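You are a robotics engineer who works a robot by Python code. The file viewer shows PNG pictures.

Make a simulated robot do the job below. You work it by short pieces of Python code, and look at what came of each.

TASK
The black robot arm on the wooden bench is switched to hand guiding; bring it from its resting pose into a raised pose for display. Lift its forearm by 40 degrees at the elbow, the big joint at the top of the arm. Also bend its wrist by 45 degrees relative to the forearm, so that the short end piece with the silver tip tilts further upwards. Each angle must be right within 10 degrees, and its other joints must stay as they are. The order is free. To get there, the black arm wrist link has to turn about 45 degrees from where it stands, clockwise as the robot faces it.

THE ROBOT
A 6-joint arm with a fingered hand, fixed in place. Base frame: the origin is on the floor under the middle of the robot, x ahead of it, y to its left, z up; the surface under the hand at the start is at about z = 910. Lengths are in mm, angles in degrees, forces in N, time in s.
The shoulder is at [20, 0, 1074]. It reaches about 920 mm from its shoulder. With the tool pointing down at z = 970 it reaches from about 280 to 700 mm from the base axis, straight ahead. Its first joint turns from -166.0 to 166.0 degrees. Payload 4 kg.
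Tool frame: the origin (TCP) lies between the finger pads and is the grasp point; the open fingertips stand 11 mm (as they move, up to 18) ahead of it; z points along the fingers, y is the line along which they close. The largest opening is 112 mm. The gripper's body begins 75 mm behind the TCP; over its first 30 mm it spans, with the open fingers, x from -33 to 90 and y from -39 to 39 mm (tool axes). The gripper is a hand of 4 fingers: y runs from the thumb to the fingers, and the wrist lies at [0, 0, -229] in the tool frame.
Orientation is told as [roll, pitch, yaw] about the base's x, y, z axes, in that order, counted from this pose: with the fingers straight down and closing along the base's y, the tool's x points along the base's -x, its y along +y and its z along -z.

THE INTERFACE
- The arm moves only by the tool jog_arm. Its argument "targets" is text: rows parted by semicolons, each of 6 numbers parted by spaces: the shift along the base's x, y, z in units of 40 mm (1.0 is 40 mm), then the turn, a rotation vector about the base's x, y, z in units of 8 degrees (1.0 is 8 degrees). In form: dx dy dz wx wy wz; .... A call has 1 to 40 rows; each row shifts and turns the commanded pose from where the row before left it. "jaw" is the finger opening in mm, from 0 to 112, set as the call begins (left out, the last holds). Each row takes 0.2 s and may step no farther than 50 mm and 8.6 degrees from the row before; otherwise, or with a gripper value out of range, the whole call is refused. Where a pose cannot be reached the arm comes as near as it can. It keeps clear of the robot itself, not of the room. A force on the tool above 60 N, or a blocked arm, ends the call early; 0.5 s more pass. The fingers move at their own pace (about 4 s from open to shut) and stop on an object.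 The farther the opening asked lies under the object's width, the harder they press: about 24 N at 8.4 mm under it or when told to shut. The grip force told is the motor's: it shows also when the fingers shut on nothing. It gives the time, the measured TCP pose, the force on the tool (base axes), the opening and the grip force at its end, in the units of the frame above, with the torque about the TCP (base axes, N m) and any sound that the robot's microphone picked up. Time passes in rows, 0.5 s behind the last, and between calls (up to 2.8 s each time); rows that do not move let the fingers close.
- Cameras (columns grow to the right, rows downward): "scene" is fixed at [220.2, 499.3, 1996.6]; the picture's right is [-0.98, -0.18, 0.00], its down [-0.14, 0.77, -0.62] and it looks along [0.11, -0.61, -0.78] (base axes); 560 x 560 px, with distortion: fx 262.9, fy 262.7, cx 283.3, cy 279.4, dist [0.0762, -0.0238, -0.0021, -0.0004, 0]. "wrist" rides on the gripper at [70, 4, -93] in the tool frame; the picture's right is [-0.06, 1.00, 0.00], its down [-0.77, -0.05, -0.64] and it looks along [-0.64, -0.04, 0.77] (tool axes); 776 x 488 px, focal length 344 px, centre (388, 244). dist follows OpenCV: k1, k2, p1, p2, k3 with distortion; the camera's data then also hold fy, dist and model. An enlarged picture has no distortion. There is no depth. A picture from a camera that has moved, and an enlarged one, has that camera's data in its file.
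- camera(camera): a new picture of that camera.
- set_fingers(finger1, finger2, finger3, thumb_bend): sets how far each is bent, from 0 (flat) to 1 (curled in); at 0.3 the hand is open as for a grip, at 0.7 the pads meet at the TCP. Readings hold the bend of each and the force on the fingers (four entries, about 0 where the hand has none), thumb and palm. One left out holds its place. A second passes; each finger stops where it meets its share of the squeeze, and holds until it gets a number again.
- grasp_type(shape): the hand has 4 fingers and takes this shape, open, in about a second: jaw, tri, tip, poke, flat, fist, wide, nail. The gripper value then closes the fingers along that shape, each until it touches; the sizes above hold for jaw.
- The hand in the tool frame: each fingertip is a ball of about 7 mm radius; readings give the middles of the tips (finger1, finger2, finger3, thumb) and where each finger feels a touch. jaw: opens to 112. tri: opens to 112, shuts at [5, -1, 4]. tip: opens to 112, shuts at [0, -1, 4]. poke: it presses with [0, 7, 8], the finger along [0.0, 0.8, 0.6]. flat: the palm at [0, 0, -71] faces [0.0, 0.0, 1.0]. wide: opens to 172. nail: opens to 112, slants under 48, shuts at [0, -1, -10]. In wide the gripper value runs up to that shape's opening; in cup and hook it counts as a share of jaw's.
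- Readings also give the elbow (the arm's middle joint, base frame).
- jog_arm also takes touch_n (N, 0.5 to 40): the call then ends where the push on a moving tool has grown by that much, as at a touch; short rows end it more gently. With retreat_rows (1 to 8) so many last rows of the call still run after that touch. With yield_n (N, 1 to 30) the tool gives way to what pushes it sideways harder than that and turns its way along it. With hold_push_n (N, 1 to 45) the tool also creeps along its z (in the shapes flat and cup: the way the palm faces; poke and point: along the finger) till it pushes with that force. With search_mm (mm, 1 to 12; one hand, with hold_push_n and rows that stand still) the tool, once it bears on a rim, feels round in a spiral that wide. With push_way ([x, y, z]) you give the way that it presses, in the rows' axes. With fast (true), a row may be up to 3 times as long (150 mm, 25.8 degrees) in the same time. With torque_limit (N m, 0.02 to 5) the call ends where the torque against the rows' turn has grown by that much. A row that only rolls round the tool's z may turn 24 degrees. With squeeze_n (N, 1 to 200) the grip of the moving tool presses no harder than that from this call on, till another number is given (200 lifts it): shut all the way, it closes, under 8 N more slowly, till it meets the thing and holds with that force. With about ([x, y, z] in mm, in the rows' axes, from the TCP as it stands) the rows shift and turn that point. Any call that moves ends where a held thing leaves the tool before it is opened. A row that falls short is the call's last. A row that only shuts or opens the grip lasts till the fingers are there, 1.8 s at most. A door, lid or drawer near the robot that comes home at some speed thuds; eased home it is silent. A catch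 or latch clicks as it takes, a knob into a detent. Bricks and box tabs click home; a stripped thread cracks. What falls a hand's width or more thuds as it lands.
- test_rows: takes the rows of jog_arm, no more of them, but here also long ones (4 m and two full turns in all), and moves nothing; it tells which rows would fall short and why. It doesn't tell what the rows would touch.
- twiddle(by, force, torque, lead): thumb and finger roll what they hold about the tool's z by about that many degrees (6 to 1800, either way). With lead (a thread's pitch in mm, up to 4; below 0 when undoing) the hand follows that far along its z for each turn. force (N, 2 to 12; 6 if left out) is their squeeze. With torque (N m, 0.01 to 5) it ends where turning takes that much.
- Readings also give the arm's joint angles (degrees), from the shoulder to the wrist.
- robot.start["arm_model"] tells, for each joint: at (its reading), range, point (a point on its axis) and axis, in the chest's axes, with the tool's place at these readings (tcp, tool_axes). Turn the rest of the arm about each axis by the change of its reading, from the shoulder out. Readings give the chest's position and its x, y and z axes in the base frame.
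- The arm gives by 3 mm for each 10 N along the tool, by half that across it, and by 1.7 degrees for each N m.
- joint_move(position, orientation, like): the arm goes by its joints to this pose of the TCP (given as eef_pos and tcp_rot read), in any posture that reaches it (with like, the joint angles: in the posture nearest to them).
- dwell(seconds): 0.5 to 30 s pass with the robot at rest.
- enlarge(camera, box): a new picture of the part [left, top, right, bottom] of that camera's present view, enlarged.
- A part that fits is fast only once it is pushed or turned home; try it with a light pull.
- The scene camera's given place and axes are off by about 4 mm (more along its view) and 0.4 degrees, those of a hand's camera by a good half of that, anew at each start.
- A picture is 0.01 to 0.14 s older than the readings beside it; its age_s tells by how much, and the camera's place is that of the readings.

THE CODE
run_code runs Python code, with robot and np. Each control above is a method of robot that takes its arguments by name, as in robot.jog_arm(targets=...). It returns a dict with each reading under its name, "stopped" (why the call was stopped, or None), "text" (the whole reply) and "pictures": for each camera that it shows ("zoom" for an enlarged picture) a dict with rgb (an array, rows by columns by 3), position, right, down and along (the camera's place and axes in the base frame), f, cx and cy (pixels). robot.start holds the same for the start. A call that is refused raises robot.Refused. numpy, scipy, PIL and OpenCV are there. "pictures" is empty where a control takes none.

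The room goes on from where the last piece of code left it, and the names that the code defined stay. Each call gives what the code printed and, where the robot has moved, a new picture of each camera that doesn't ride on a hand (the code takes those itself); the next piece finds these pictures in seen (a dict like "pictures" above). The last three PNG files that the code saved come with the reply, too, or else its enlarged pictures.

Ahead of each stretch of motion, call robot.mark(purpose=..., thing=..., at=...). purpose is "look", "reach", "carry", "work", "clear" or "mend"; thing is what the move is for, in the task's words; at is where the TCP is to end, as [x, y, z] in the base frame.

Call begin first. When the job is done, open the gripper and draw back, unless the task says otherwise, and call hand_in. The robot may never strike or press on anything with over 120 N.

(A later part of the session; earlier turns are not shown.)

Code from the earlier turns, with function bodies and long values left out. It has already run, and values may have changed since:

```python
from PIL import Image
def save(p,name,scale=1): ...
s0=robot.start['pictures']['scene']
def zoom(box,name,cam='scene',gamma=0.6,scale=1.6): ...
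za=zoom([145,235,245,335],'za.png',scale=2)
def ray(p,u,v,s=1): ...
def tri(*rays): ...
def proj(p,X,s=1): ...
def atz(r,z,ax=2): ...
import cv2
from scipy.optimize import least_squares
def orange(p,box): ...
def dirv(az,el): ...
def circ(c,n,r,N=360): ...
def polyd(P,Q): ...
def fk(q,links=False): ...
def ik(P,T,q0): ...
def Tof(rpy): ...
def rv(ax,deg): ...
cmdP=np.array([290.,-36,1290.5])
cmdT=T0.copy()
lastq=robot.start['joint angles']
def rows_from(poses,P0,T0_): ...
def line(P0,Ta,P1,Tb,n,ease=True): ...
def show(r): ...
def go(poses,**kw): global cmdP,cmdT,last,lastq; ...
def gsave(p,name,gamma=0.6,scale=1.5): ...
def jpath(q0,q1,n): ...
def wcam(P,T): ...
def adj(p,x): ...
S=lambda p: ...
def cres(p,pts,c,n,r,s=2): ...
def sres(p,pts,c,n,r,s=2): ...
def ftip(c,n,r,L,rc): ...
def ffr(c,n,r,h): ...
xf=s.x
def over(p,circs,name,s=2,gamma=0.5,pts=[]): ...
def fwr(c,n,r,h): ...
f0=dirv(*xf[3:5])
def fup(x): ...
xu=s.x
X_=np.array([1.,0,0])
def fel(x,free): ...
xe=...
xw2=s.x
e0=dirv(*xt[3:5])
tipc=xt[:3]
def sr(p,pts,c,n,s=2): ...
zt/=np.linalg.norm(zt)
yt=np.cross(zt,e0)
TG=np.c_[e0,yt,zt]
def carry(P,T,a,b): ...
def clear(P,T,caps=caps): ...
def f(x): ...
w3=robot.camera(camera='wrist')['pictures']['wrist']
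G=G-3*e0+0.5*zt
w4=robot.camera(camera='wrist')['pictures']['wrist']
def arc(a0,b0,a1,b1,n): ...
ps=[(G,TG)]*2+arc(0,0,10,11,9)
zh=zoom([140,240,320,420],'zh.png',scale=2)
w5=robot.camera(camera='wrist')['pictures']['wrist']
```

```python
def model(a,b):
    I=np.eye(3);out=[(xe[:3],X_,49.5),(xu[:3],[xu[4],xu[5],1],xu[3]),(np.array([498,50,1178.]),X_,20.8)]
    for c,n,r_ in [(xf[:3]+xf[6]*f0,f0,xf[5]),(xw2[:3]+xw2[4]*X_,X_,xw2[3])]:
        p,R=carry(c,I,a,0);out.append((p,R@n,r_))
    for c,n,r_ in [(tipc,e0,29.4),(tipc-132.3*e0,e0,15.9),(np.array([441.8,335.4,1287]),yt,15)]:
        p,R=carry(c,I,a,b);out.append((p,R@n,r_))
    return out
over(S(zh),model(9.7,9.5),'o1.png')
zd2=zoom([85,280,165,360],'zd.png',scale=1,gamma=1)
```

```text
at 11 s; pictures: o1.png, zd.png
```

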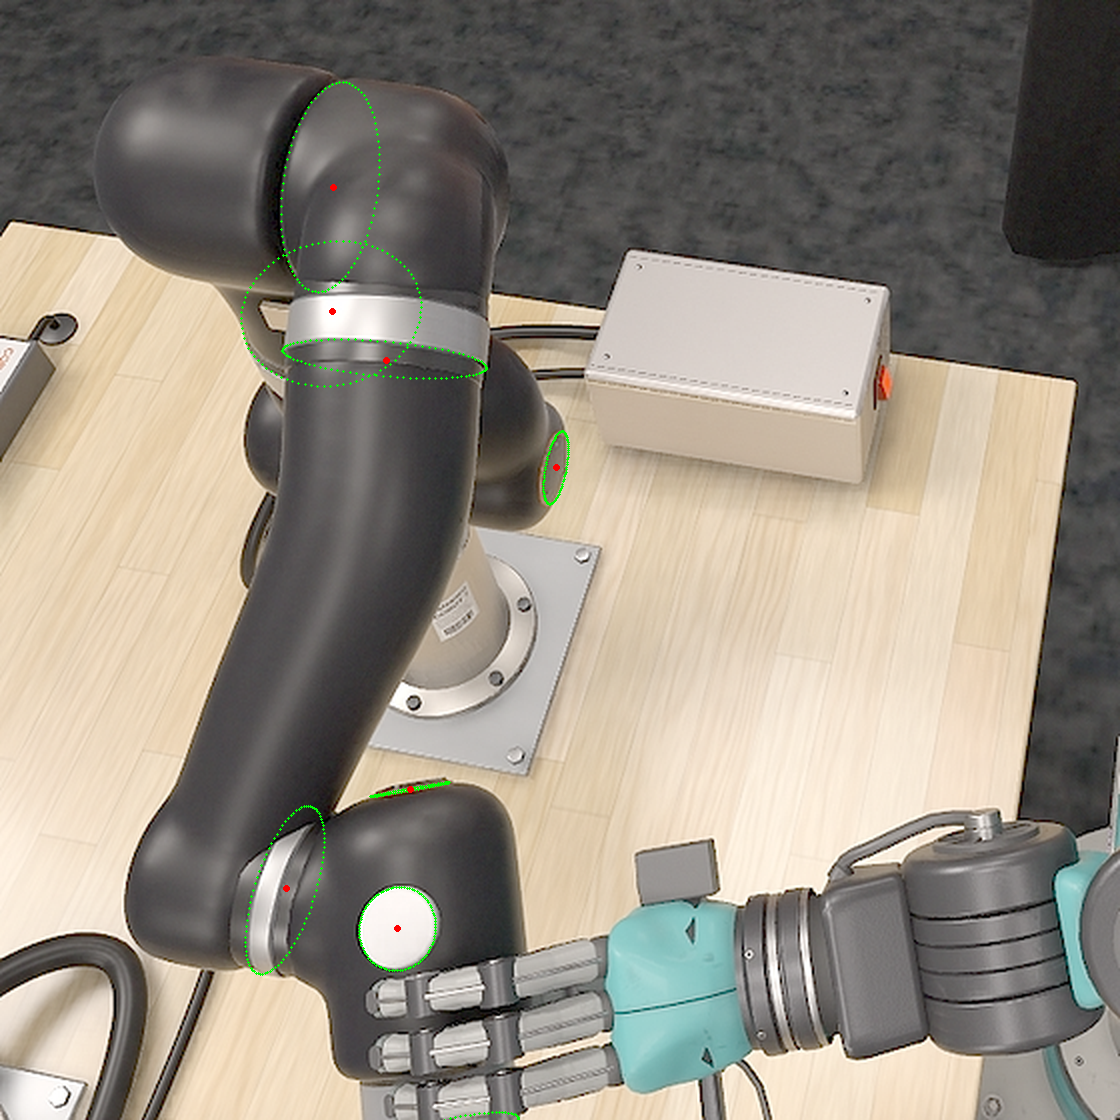

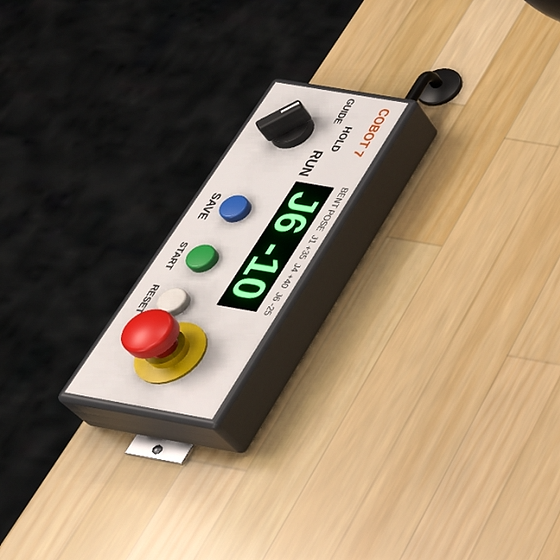

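```python
und=cv2.undistortPoints(np.array([[[62.,415.]]]),np.array([[262.9,0,283.3],[0,262.7,279.4],[0,0,1]]),s0['dist'])[0,0]
wel=tri(ray(S(s0),283.3+262.9*und[0],279.4+262.9*und[1]),ray(w5,1310,345,2));print('white elbow',wel)
ps=arc(10,11,40.3,46.2,22)
t=robot.test_rows(targets=rows_from(ps,cmdP,cmdT))['text'];print(t)
gap=min(np.linalg.norm(carry(np.array([535,308,1257.]),np.eye(3),a,0)[0]-wel[0]) for a in range(10,42));print('gap of centres',gap)
if 'every row' in t and gap>130:
    robot.mark(purpose='work',thing='black arm forearm and wrist link',at=ps[-1][0].round(1).tolist())
    r=go(ps);print(cmdP)
    zi=zoom([70,230,290,450],'zi.png',scale=2);over(S(zi),model(40,45),'zi.png')
    zd2=zoom([85,280,165,360],'zd.png',scale=1,gamma=1)
    w6=robot.camera(camera='wrist')['pictures']['wrist'];gsave(w6,'w6.png',scale=2)
```

```text
white elbow (array([ 610.5,  448. , 1494. ]), [11.2, 11.2])
every row is in reach
fingertips at the last pose, as now bent (base frame): [[428.0, 366.0, 1525.0], [434.0, 347.0, 1520.0], [440.0, 334.0, 1508.0], [433.0, 405.0, 1454.0]]
gap of centres 132.23245111431592
time_s: 15.9
eef_pos: [431.1, 373.9, 1487.7]
tcp_rot: [105.7, 38.6, -65.8]
contact_force: [-0.1, 0.0, -0.6]
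ft_torque: [-0.36, -0.02, -0.01]
opening: 65.2
gripper_force: 23.6
shape: jaw
bend: [0.52, 0.45, 0.45, 0.46]
finger forces: [4.9, 10.3, 10.2, 0.0, 26.1, 0.0]
fingertips: [[19.2, 31.9, 3.9], [0.3, 41.6, 4.4], [-18.9, 42.6, 4.5], [-0.3, -46.2, 3.9]]
touch: [[19.7, 27.8, 4.3], [-0.3, 37.5, 3.9], [-19.3, 38.1, 3.8], [0.0, -40.8, 2.0]]
joint angles: [-68.6, 9.1, 0.0, 91.7, 56.7, -18.3, 48.8]
elbow: [54.9, 90.7, 1452.8]
joints allow a turn about the tool's z of: [120.0, -220.0]
chest position: [1.4, 0.9, 1074.7]
chest axes: [[1.0, 0.0, 0.0], [0.0, 1.0, 0.0], [0.0, 0.0, 1.0]]
[ 430.28098373  373.82503856 1487.652756  ]
at 16 s; pictures: scene, zi.png, zd.png, w6.png
```

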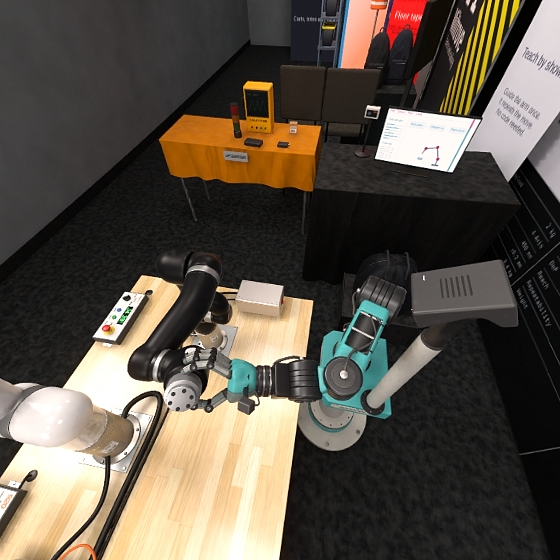

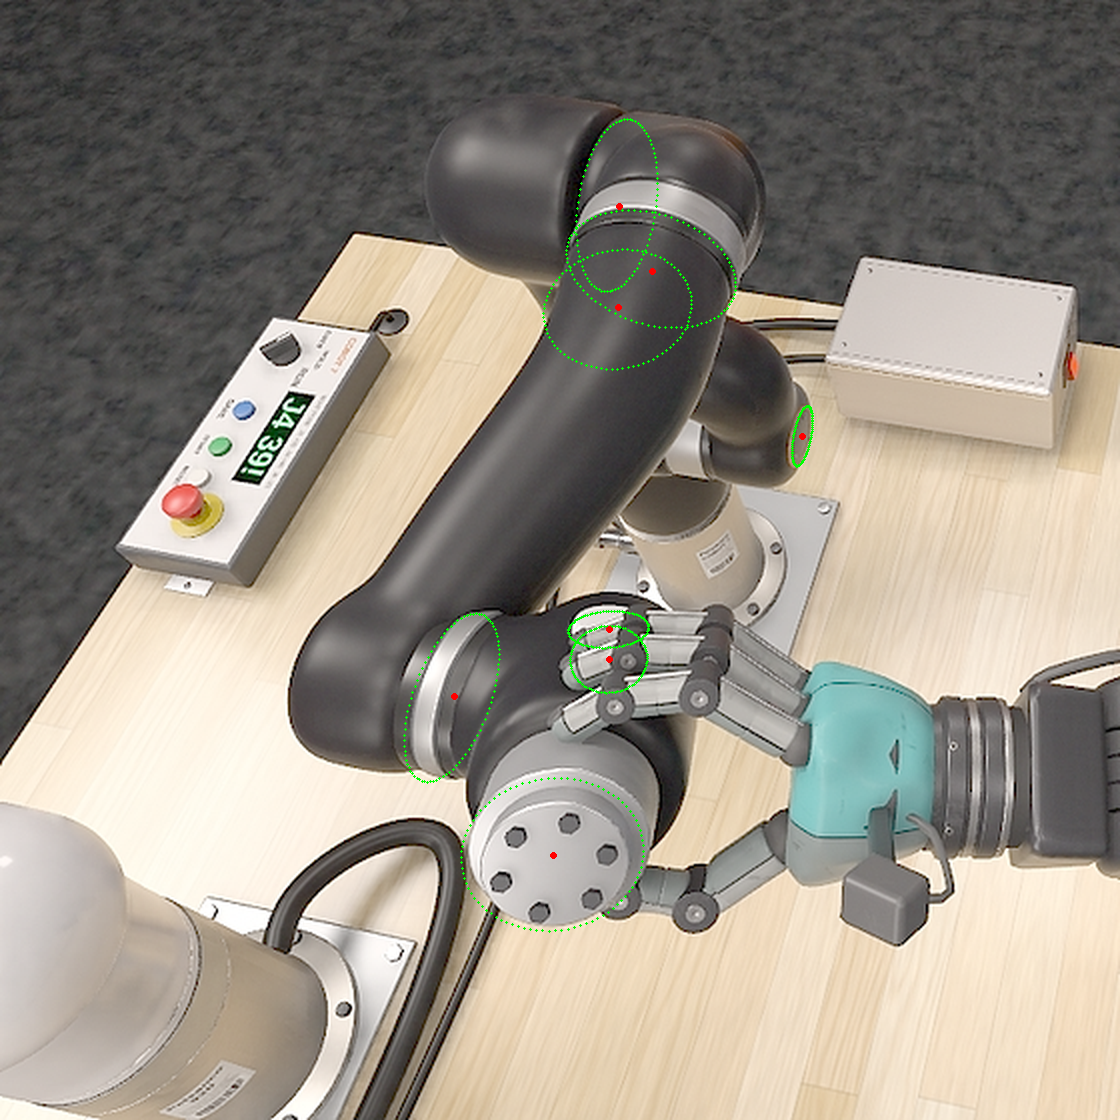

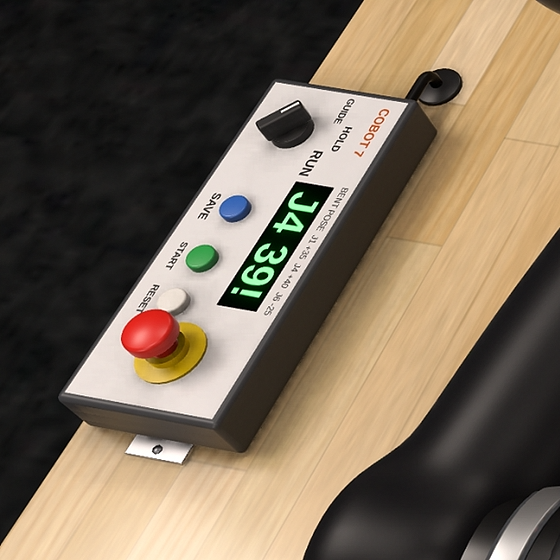

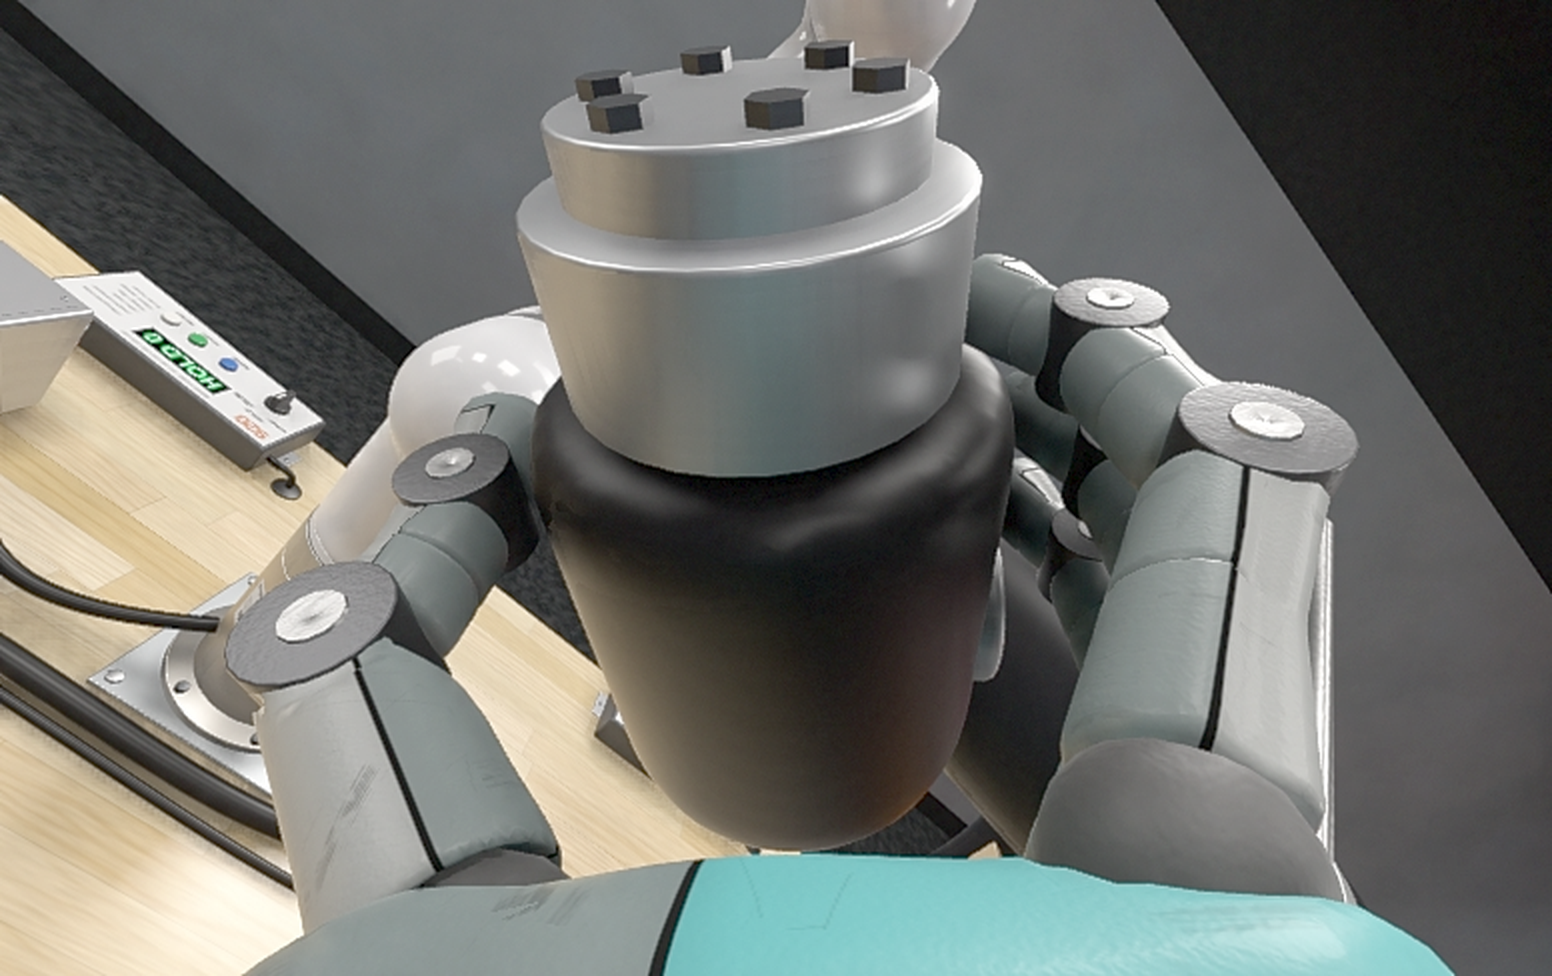

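```python
za2=zoom([145,235,245,335],'tmp.png',scale=2)
def gray(p,g=0.5): return (255*(cv2.cvtColor(p['rgb'],cv2.COLOR_RGB2GRAY)/255.)**g).astype(np.uint8)
A=gray(za);B=gray(za2)
Image.fromarray(np.dstack([A,B,B])).resize((1120,1120),Image.LANCZOS).save('diff.png')
zj=zoom([120,325,220,425],'zj.png',scale=2,gamma=0.6)
wk=zoom([20,120,180,245],'wk.png',cam='wrist',scale=1.5,gamma=1.3)
Image.open('wk.png').rotate(180).save('wk.png')
```

```text
at 16 s; pictures: diff.png, zj.png, wk.png
```

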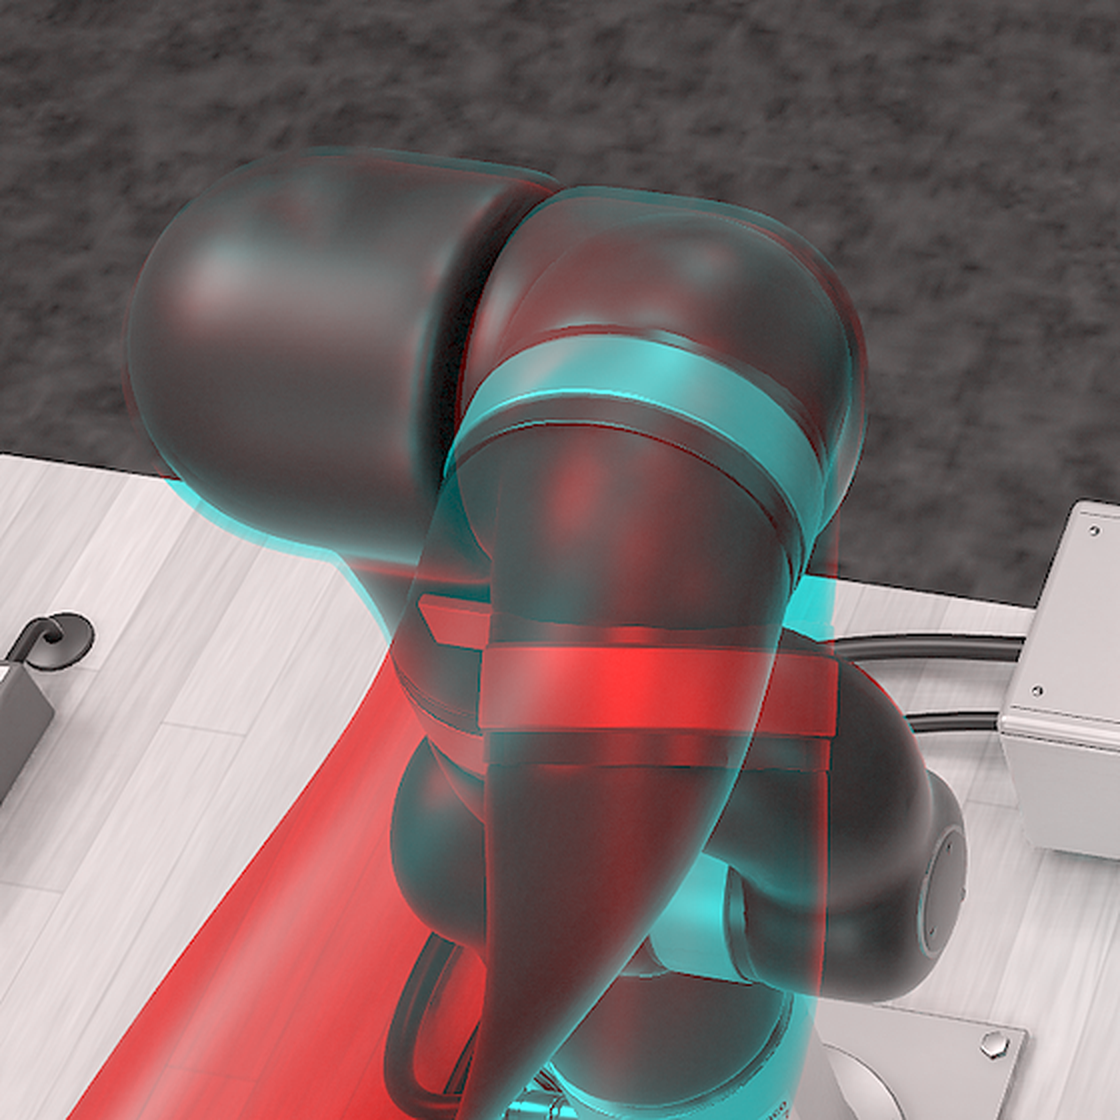

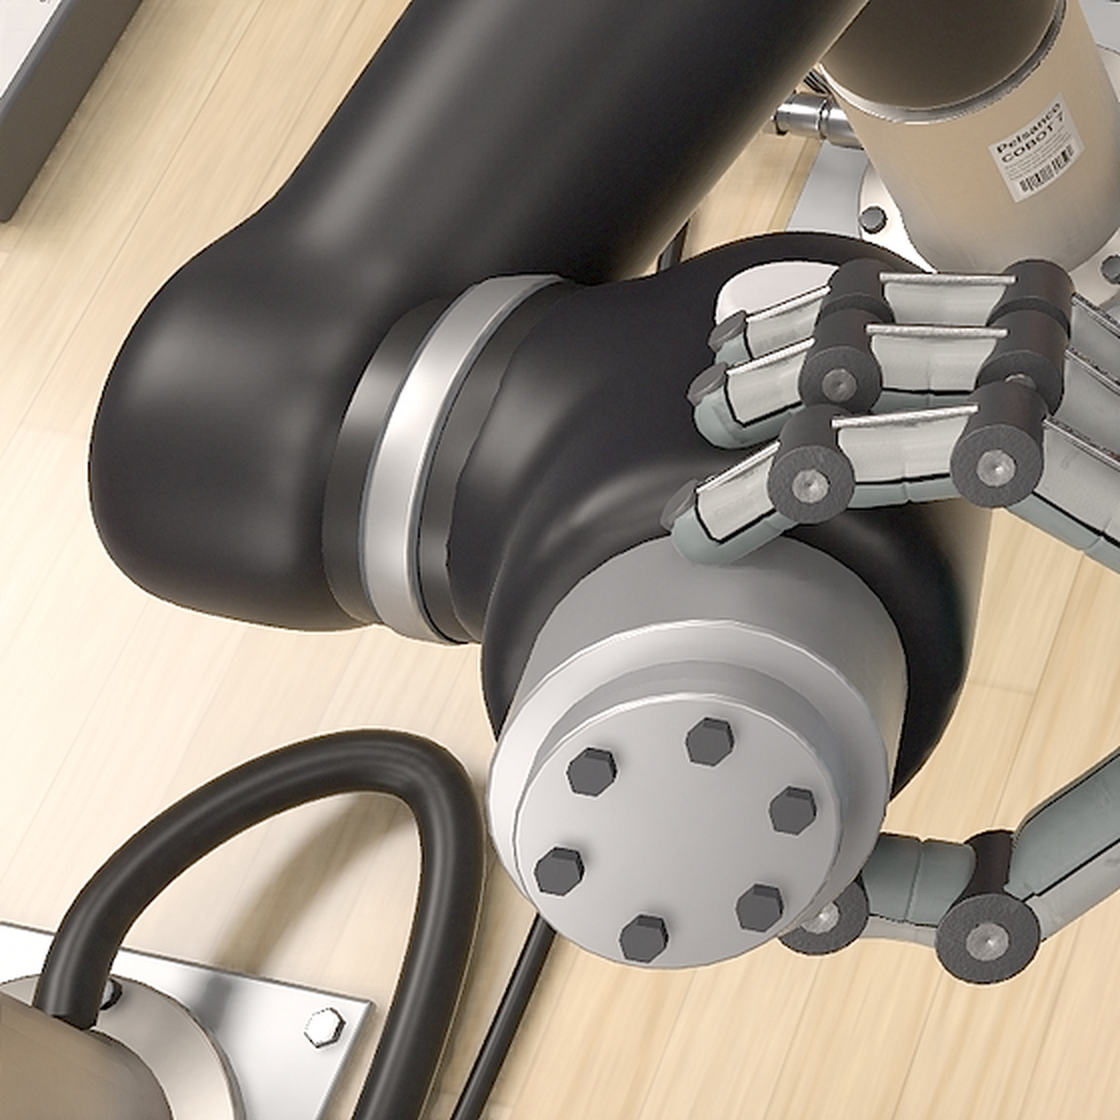

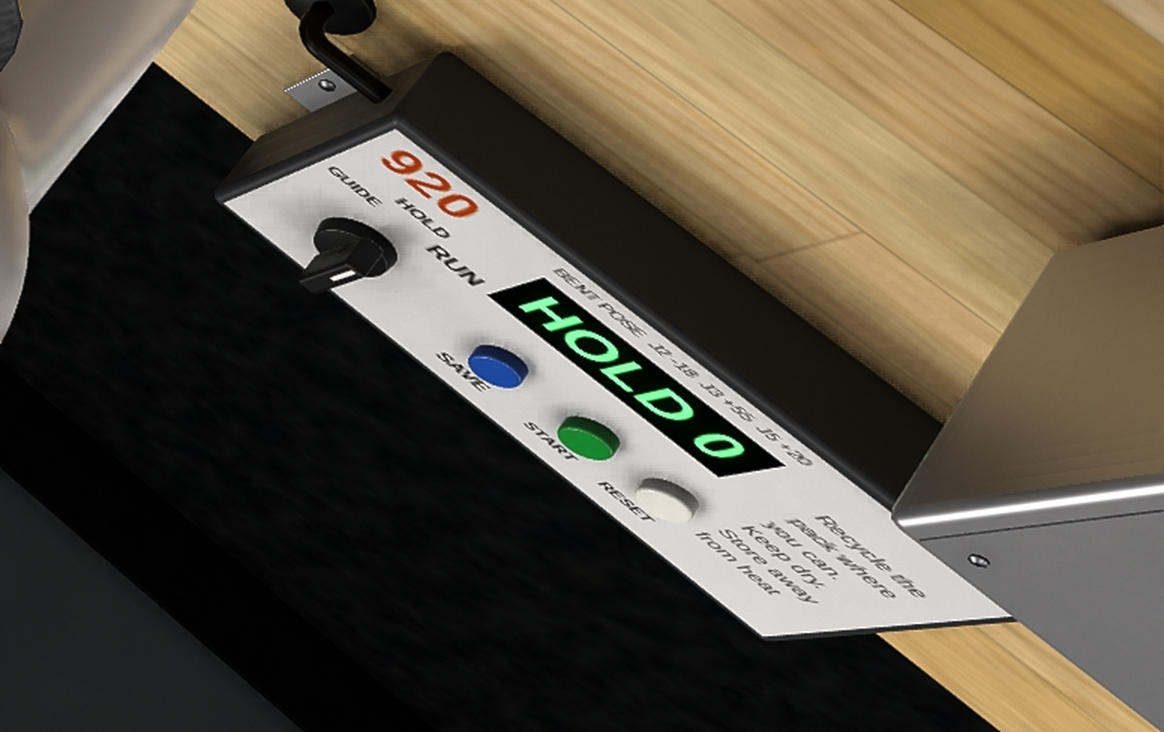

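```python
tipA_j=[(497,760),(520,710),(560,665),(610,634),(680,620),(750,632),(810,665),(860,720),(887,790),(878,850),(489,820),(505,875)]
wrL_j=[(480,283),(440,322),(405,380),(378,445),(364,510),(364,570),(380,618)]
wrR_j=[(530,293),(490,330),(455,390),(428,460),(416,530),(418,590),(440,632)]
def f(x):
    return np.r_[cres(S(zj),wrL_j,x[:3]+4.9*dirv(*x[3:5]),dirv(*x[3:5]),33),cres(S(zj),wrR_j,x[:3]-4.9*dirv(*x[3:5]),dirv(*x[3:5]),33)]
s=least_squares(f,[500,345,1459,0,0]);print('wrist ring now',s.x.round(1),np.sqrt(np.mean(s.fun**2)))
def f(x):
    c,R=carry(xw2[:3],np.eye(3),x[0],0);t,R2=carry(tipc,np.eye(3),x[0],x[1]);o=np.array([x[2],-3.7,0])
    return np.r_[cres(S(zj),wrL_j,c+o+4.9*X_,X_,33),cres(S(zj),wrR_j,c+o-4.9*X_,X_,33),cres(S(zj),tipA_j,t+o,R2@e0,29.4)]
s=least_squares(f,[40,45,0]);print('forearm, wrist',s.x.round(1),np.sqrt(np.mean(s.fun**2)))
Pe,Te=cmdP.copy(),cmdT.copy()
ps=[(Pe,Te)]*4;n=9
for i in range(1,n+1):
    s_=i/n;s_=0.5*s_+0.5*(3*s_*s_-2*s_**3);k=max(0,(s_-0.35)/0.65)**1.5
    ps.append((Pe-150*s_*Te[:,2]+k*np.array([0,0,-15.]),rv([0,0,1],12*k)@Te))
q=lastq
for p,t in ps[4:]:
    q,e=ik(p,t,q);print(p.round(),q.round(),round(e,1))
print(robot.test_rows(targets=rows_from(ps,cmdP,cmdT))['text'])
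```

```text
wrist ring now [5.1030e+02 3.3650e+02 1.4376e+03 5.0000e-01 6.0000e-01] 0.19677061363531903
forearm, wrist [39.5 45.5 -0.3] 0.6301843129406521
[ 420.  371. 1485.] [-70.   8.   0.  93.  59. -19.  50.] 0.0
[ 406.  368. 1482.] [-73.   7.   0.  96.  62. -19.  52.] 0.0
[ 388.  363. 1478.] [-76.   6.   0.  98.  65. -19.  54.] 0.0
[ 369.  358. 1473.] [-79.   5.   0. 101.  68. -19.  56.] 0.0
[ 349.  353. 1466.] [-82.   2.   0. 106.  70. -19.  58.] 0.0
[ 330.  349. 1459.] [-85.   0.   0. 111.  71. -20.  60.] 0.0
[ 313.  344. 1452.] [-88.  -2.   0. 115.  72. -21.  62.] 0.0
[ 299.  341. 1445.] [-90.  -4.   0. 119.  73. -21.  64.] 0.0
[ 288.  338. 1441.] [-92.  -6.   0. 121.  73. -22.  65.] 0.0
every row is in reach
fingertips at the last pose, as now bent (base frame): [[288.0, 331.0, 1477.0], [298.0, 313.0, 1472.0], [307.0, 301.0, 1460.0], [285.0, 369.0, 1407.0]]
at 16 s; pictures: scene
```

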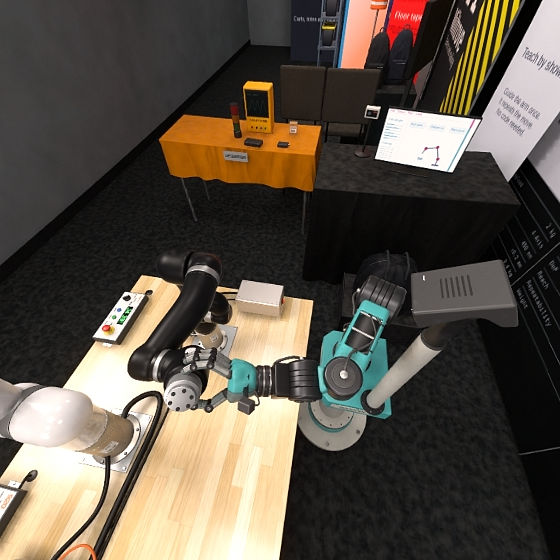

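```python
robot.mark(purpose='clear',thing='black arm wrist link',at=ps[-1][0].round(1).tolist())
r=go([(Pe,Te)],jaw=112)
if r['opening']>88 and max(r['finger forces'])<1:
    r=go(ps[4:])
    zk=zoom([70,230,290,450],'zi.png',scale=2);over(S(zk),model(39.5,45.5),'zi.png')
    zj2=zoom([120,325,220,425],'tmp.png',scale=2)
    Image.fromarray(np.dstack([gray(zj),gray(zj2),gray(zj2)])).resize((1120,1120),Image.LANCZOS).save('diff.png')
    over(S(zk),model(39.5,45.5),'zi.png')
    w7=robot.camera(camera='wrist')['pictures']['wrist'];over(w7,model(39.5,45.5),'w7.png')
```

```text
time_s: 17.6
eef_pos: [431.1, 373.9, 1487.7]
tcp_rot: [105.9, 39.1, -65.6]
contact_force: [-0.5, -0.8, 0.5]
mean force: [0.01, -0.18, -0.23]
ft_torque: [-0.02, 0.0, -0.02]
opening: 110.6
gripper_force: 0.0
shape: jaw
bend: [0.3, 0.29, 0.3, 0.31]
finger forces: [0.1, 0.1, 0.0, 0.1, 0.0, 0.1]
fingertips: [[18.8, 62.1, 3.4], [0.1, 62.6, 3.6], [-18.7, 62.5, 3.7], [-0.4, -63.6, 3.5]]
joint angles: [-68.7, 9.1, 0.0, 91.6, 56.8, -18.4, 49.5]
elbow: [53.9, 94.7, 1447.6]
joints allow a turn about the tool's z of: [120.0, -220.0]
chest position: [1.4, 0.9, 1074.7]
chest axes: [[1.0, 0.0, 0.0], [0.0, 1.0, 0.0], [0.0, 0.0, 1.0]]
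time_s: 19.9
eef_pos: [286.2, 338.3, 1439.9]
tcp_rot: [105.8, 39.2, -53.8]
contact_force: [0.4, 0.1, -0.4]
ft_torque: [0.01, 0.0, -0.04]
opening: 111.1
gripper_force: 0.1
shape: jaw
bend: [0.3, 0.29, 0.3, 0.31]
finger forces: [0.0, 0.1, 0.0, 0.1, 0.0, 0.0]
fingertips: [[18.8, 62.1, 3.4], [0.1, 62.6, 3.6], [-18.7, 62.5, 3.7], [-0.4, -63.6, 3.5]]
joint angles: [-92.1, -5.6, 0.0, 121.1, 73.3, -21.2, 65.2]
elbow: [18.8, -0.6, 1464.2]
joints allow a turn about the tool's z of: [100.0, -230.0]
chest position: [1.4, 0.9, 1074.7]
chest axes: [[1.0, 0.0, 0.0], [0.0, 1.0, 0.0], [0.0, 0.0, 1.0]]
at 20 s; pictures: scene, diff.png, zi.png, w7.png
```

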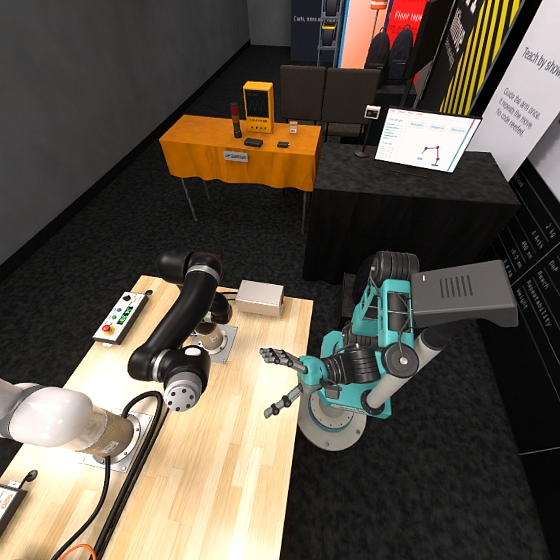

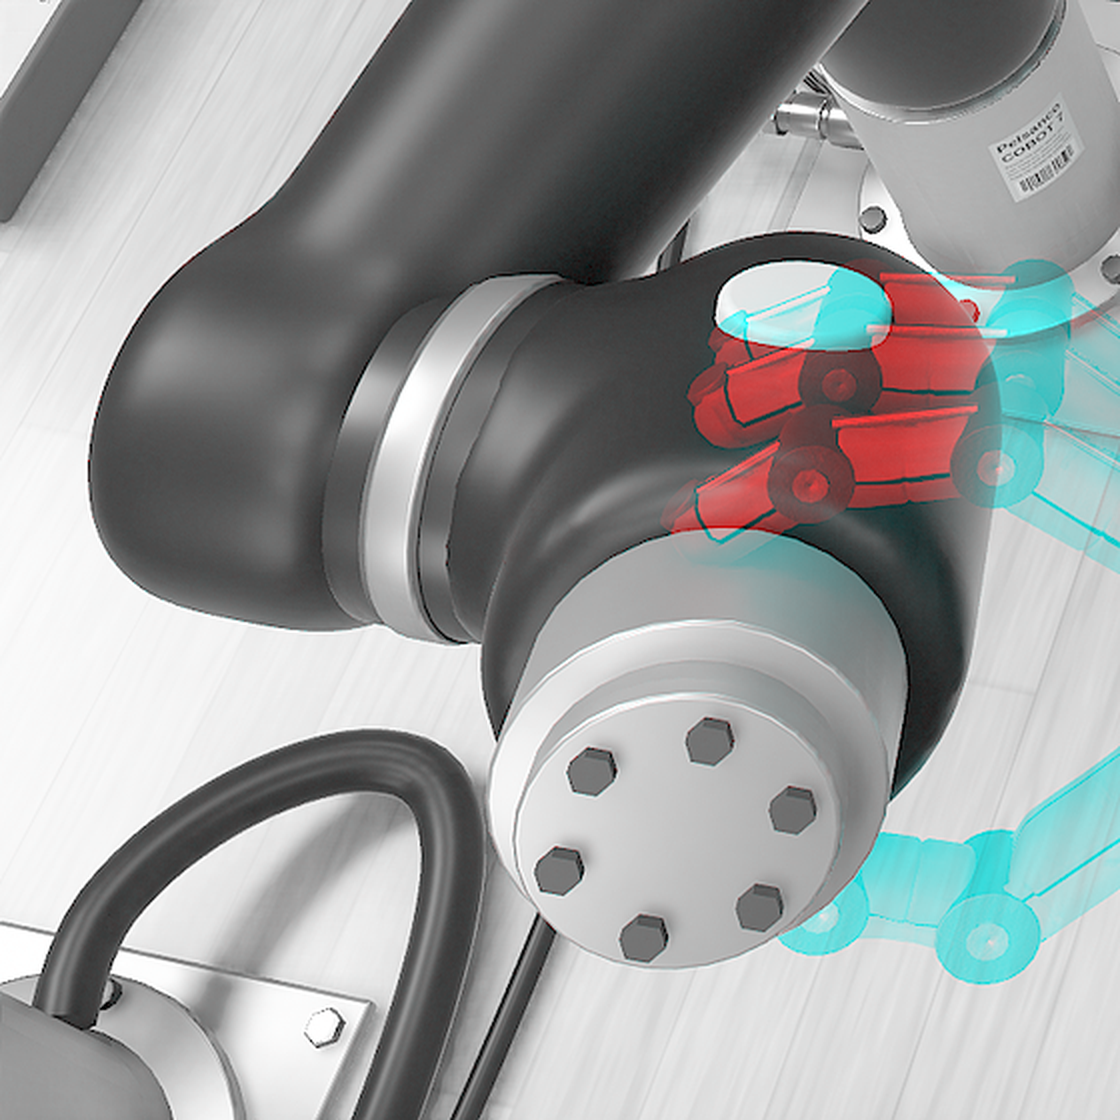

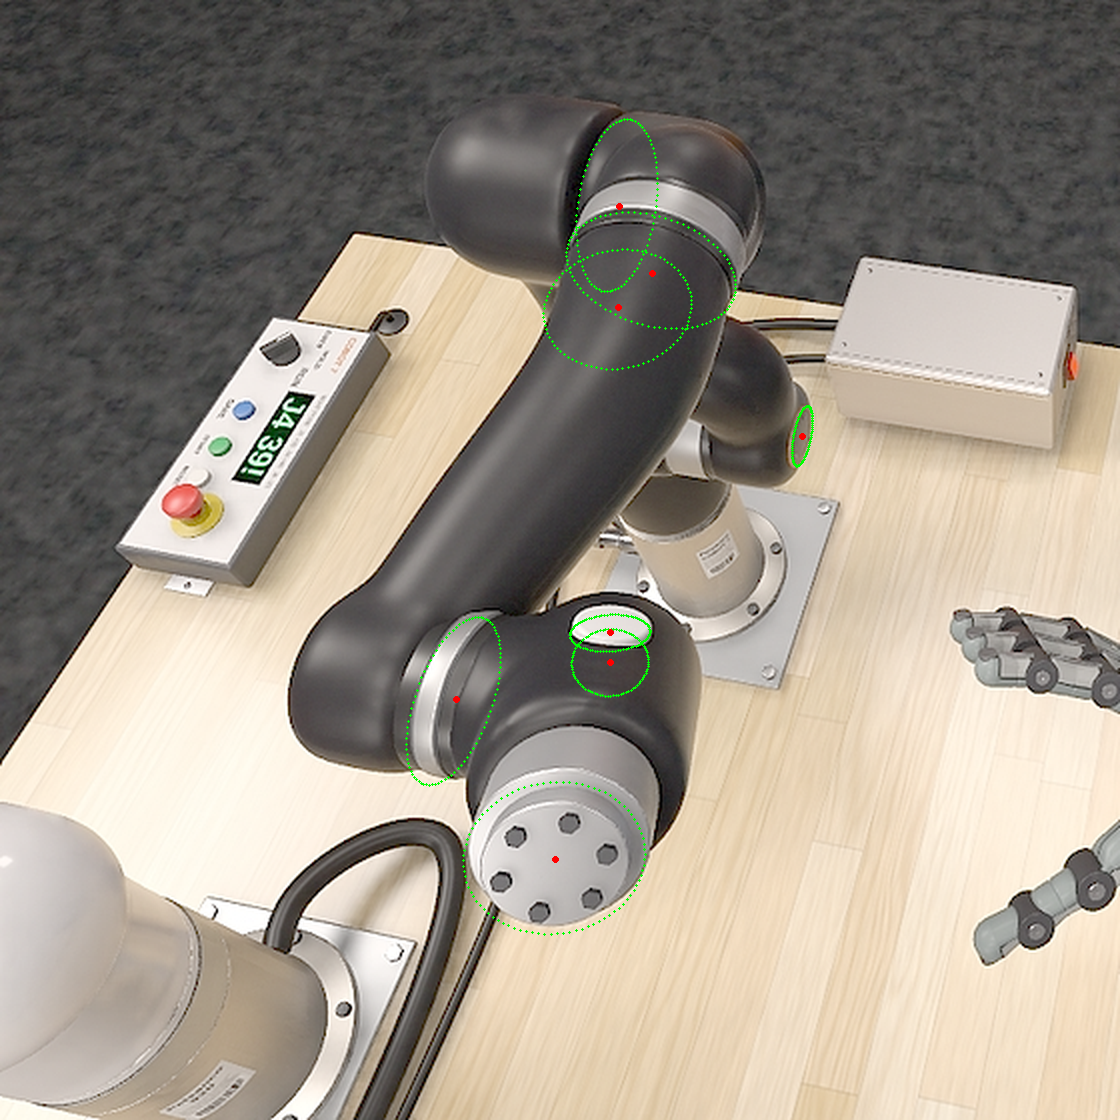

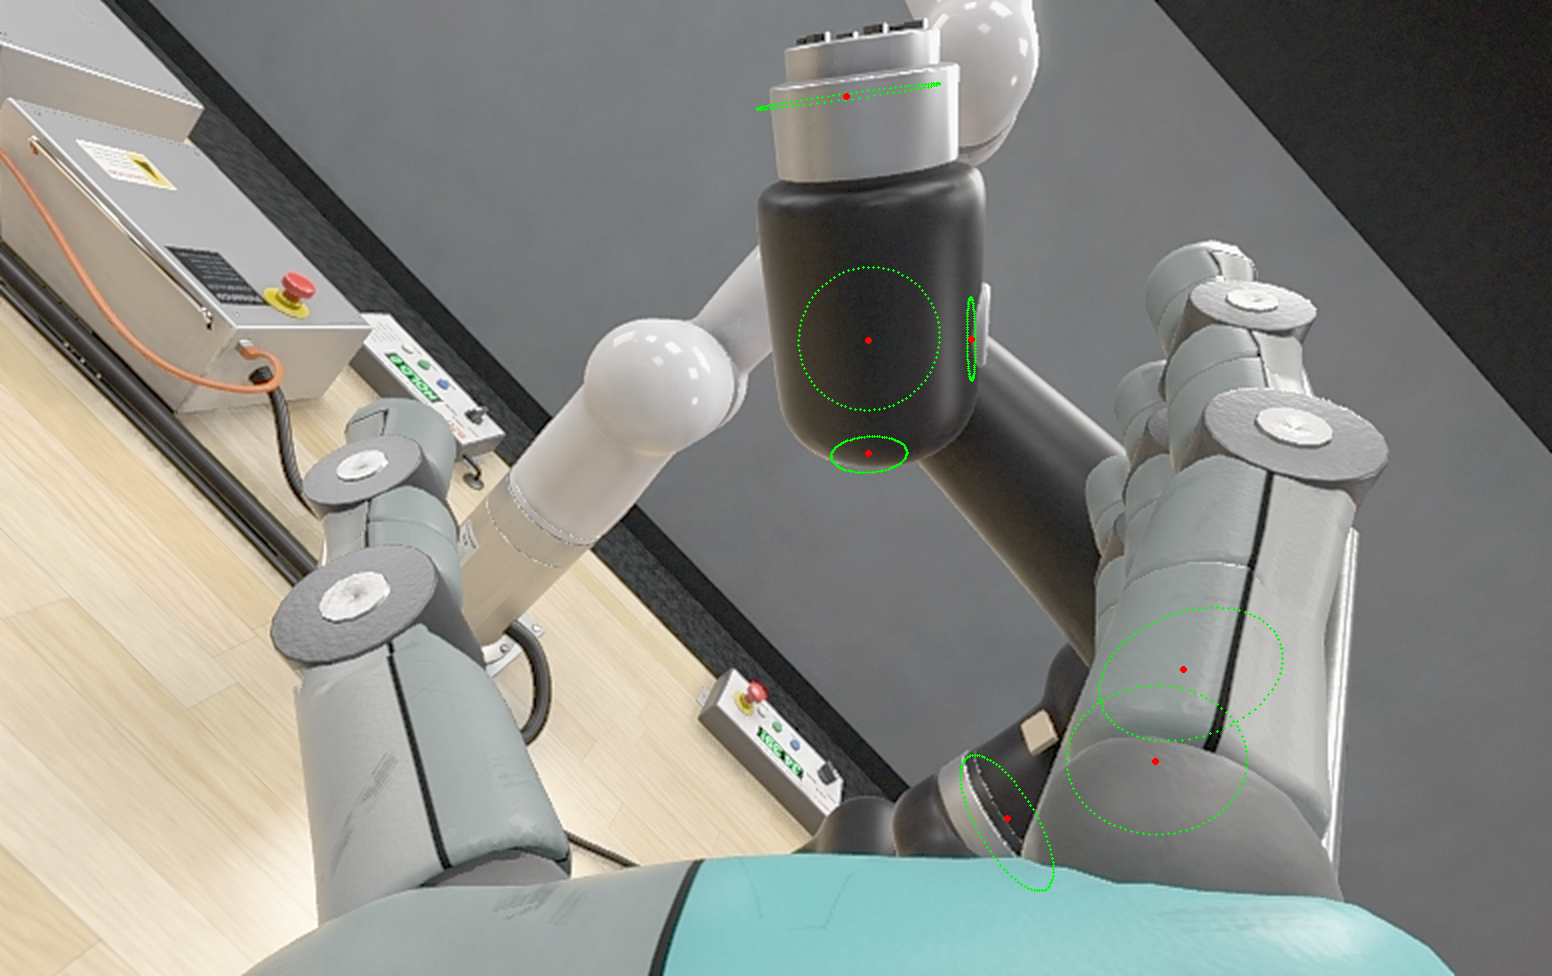

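Request:
hand_in()

```text
Handed in.
```

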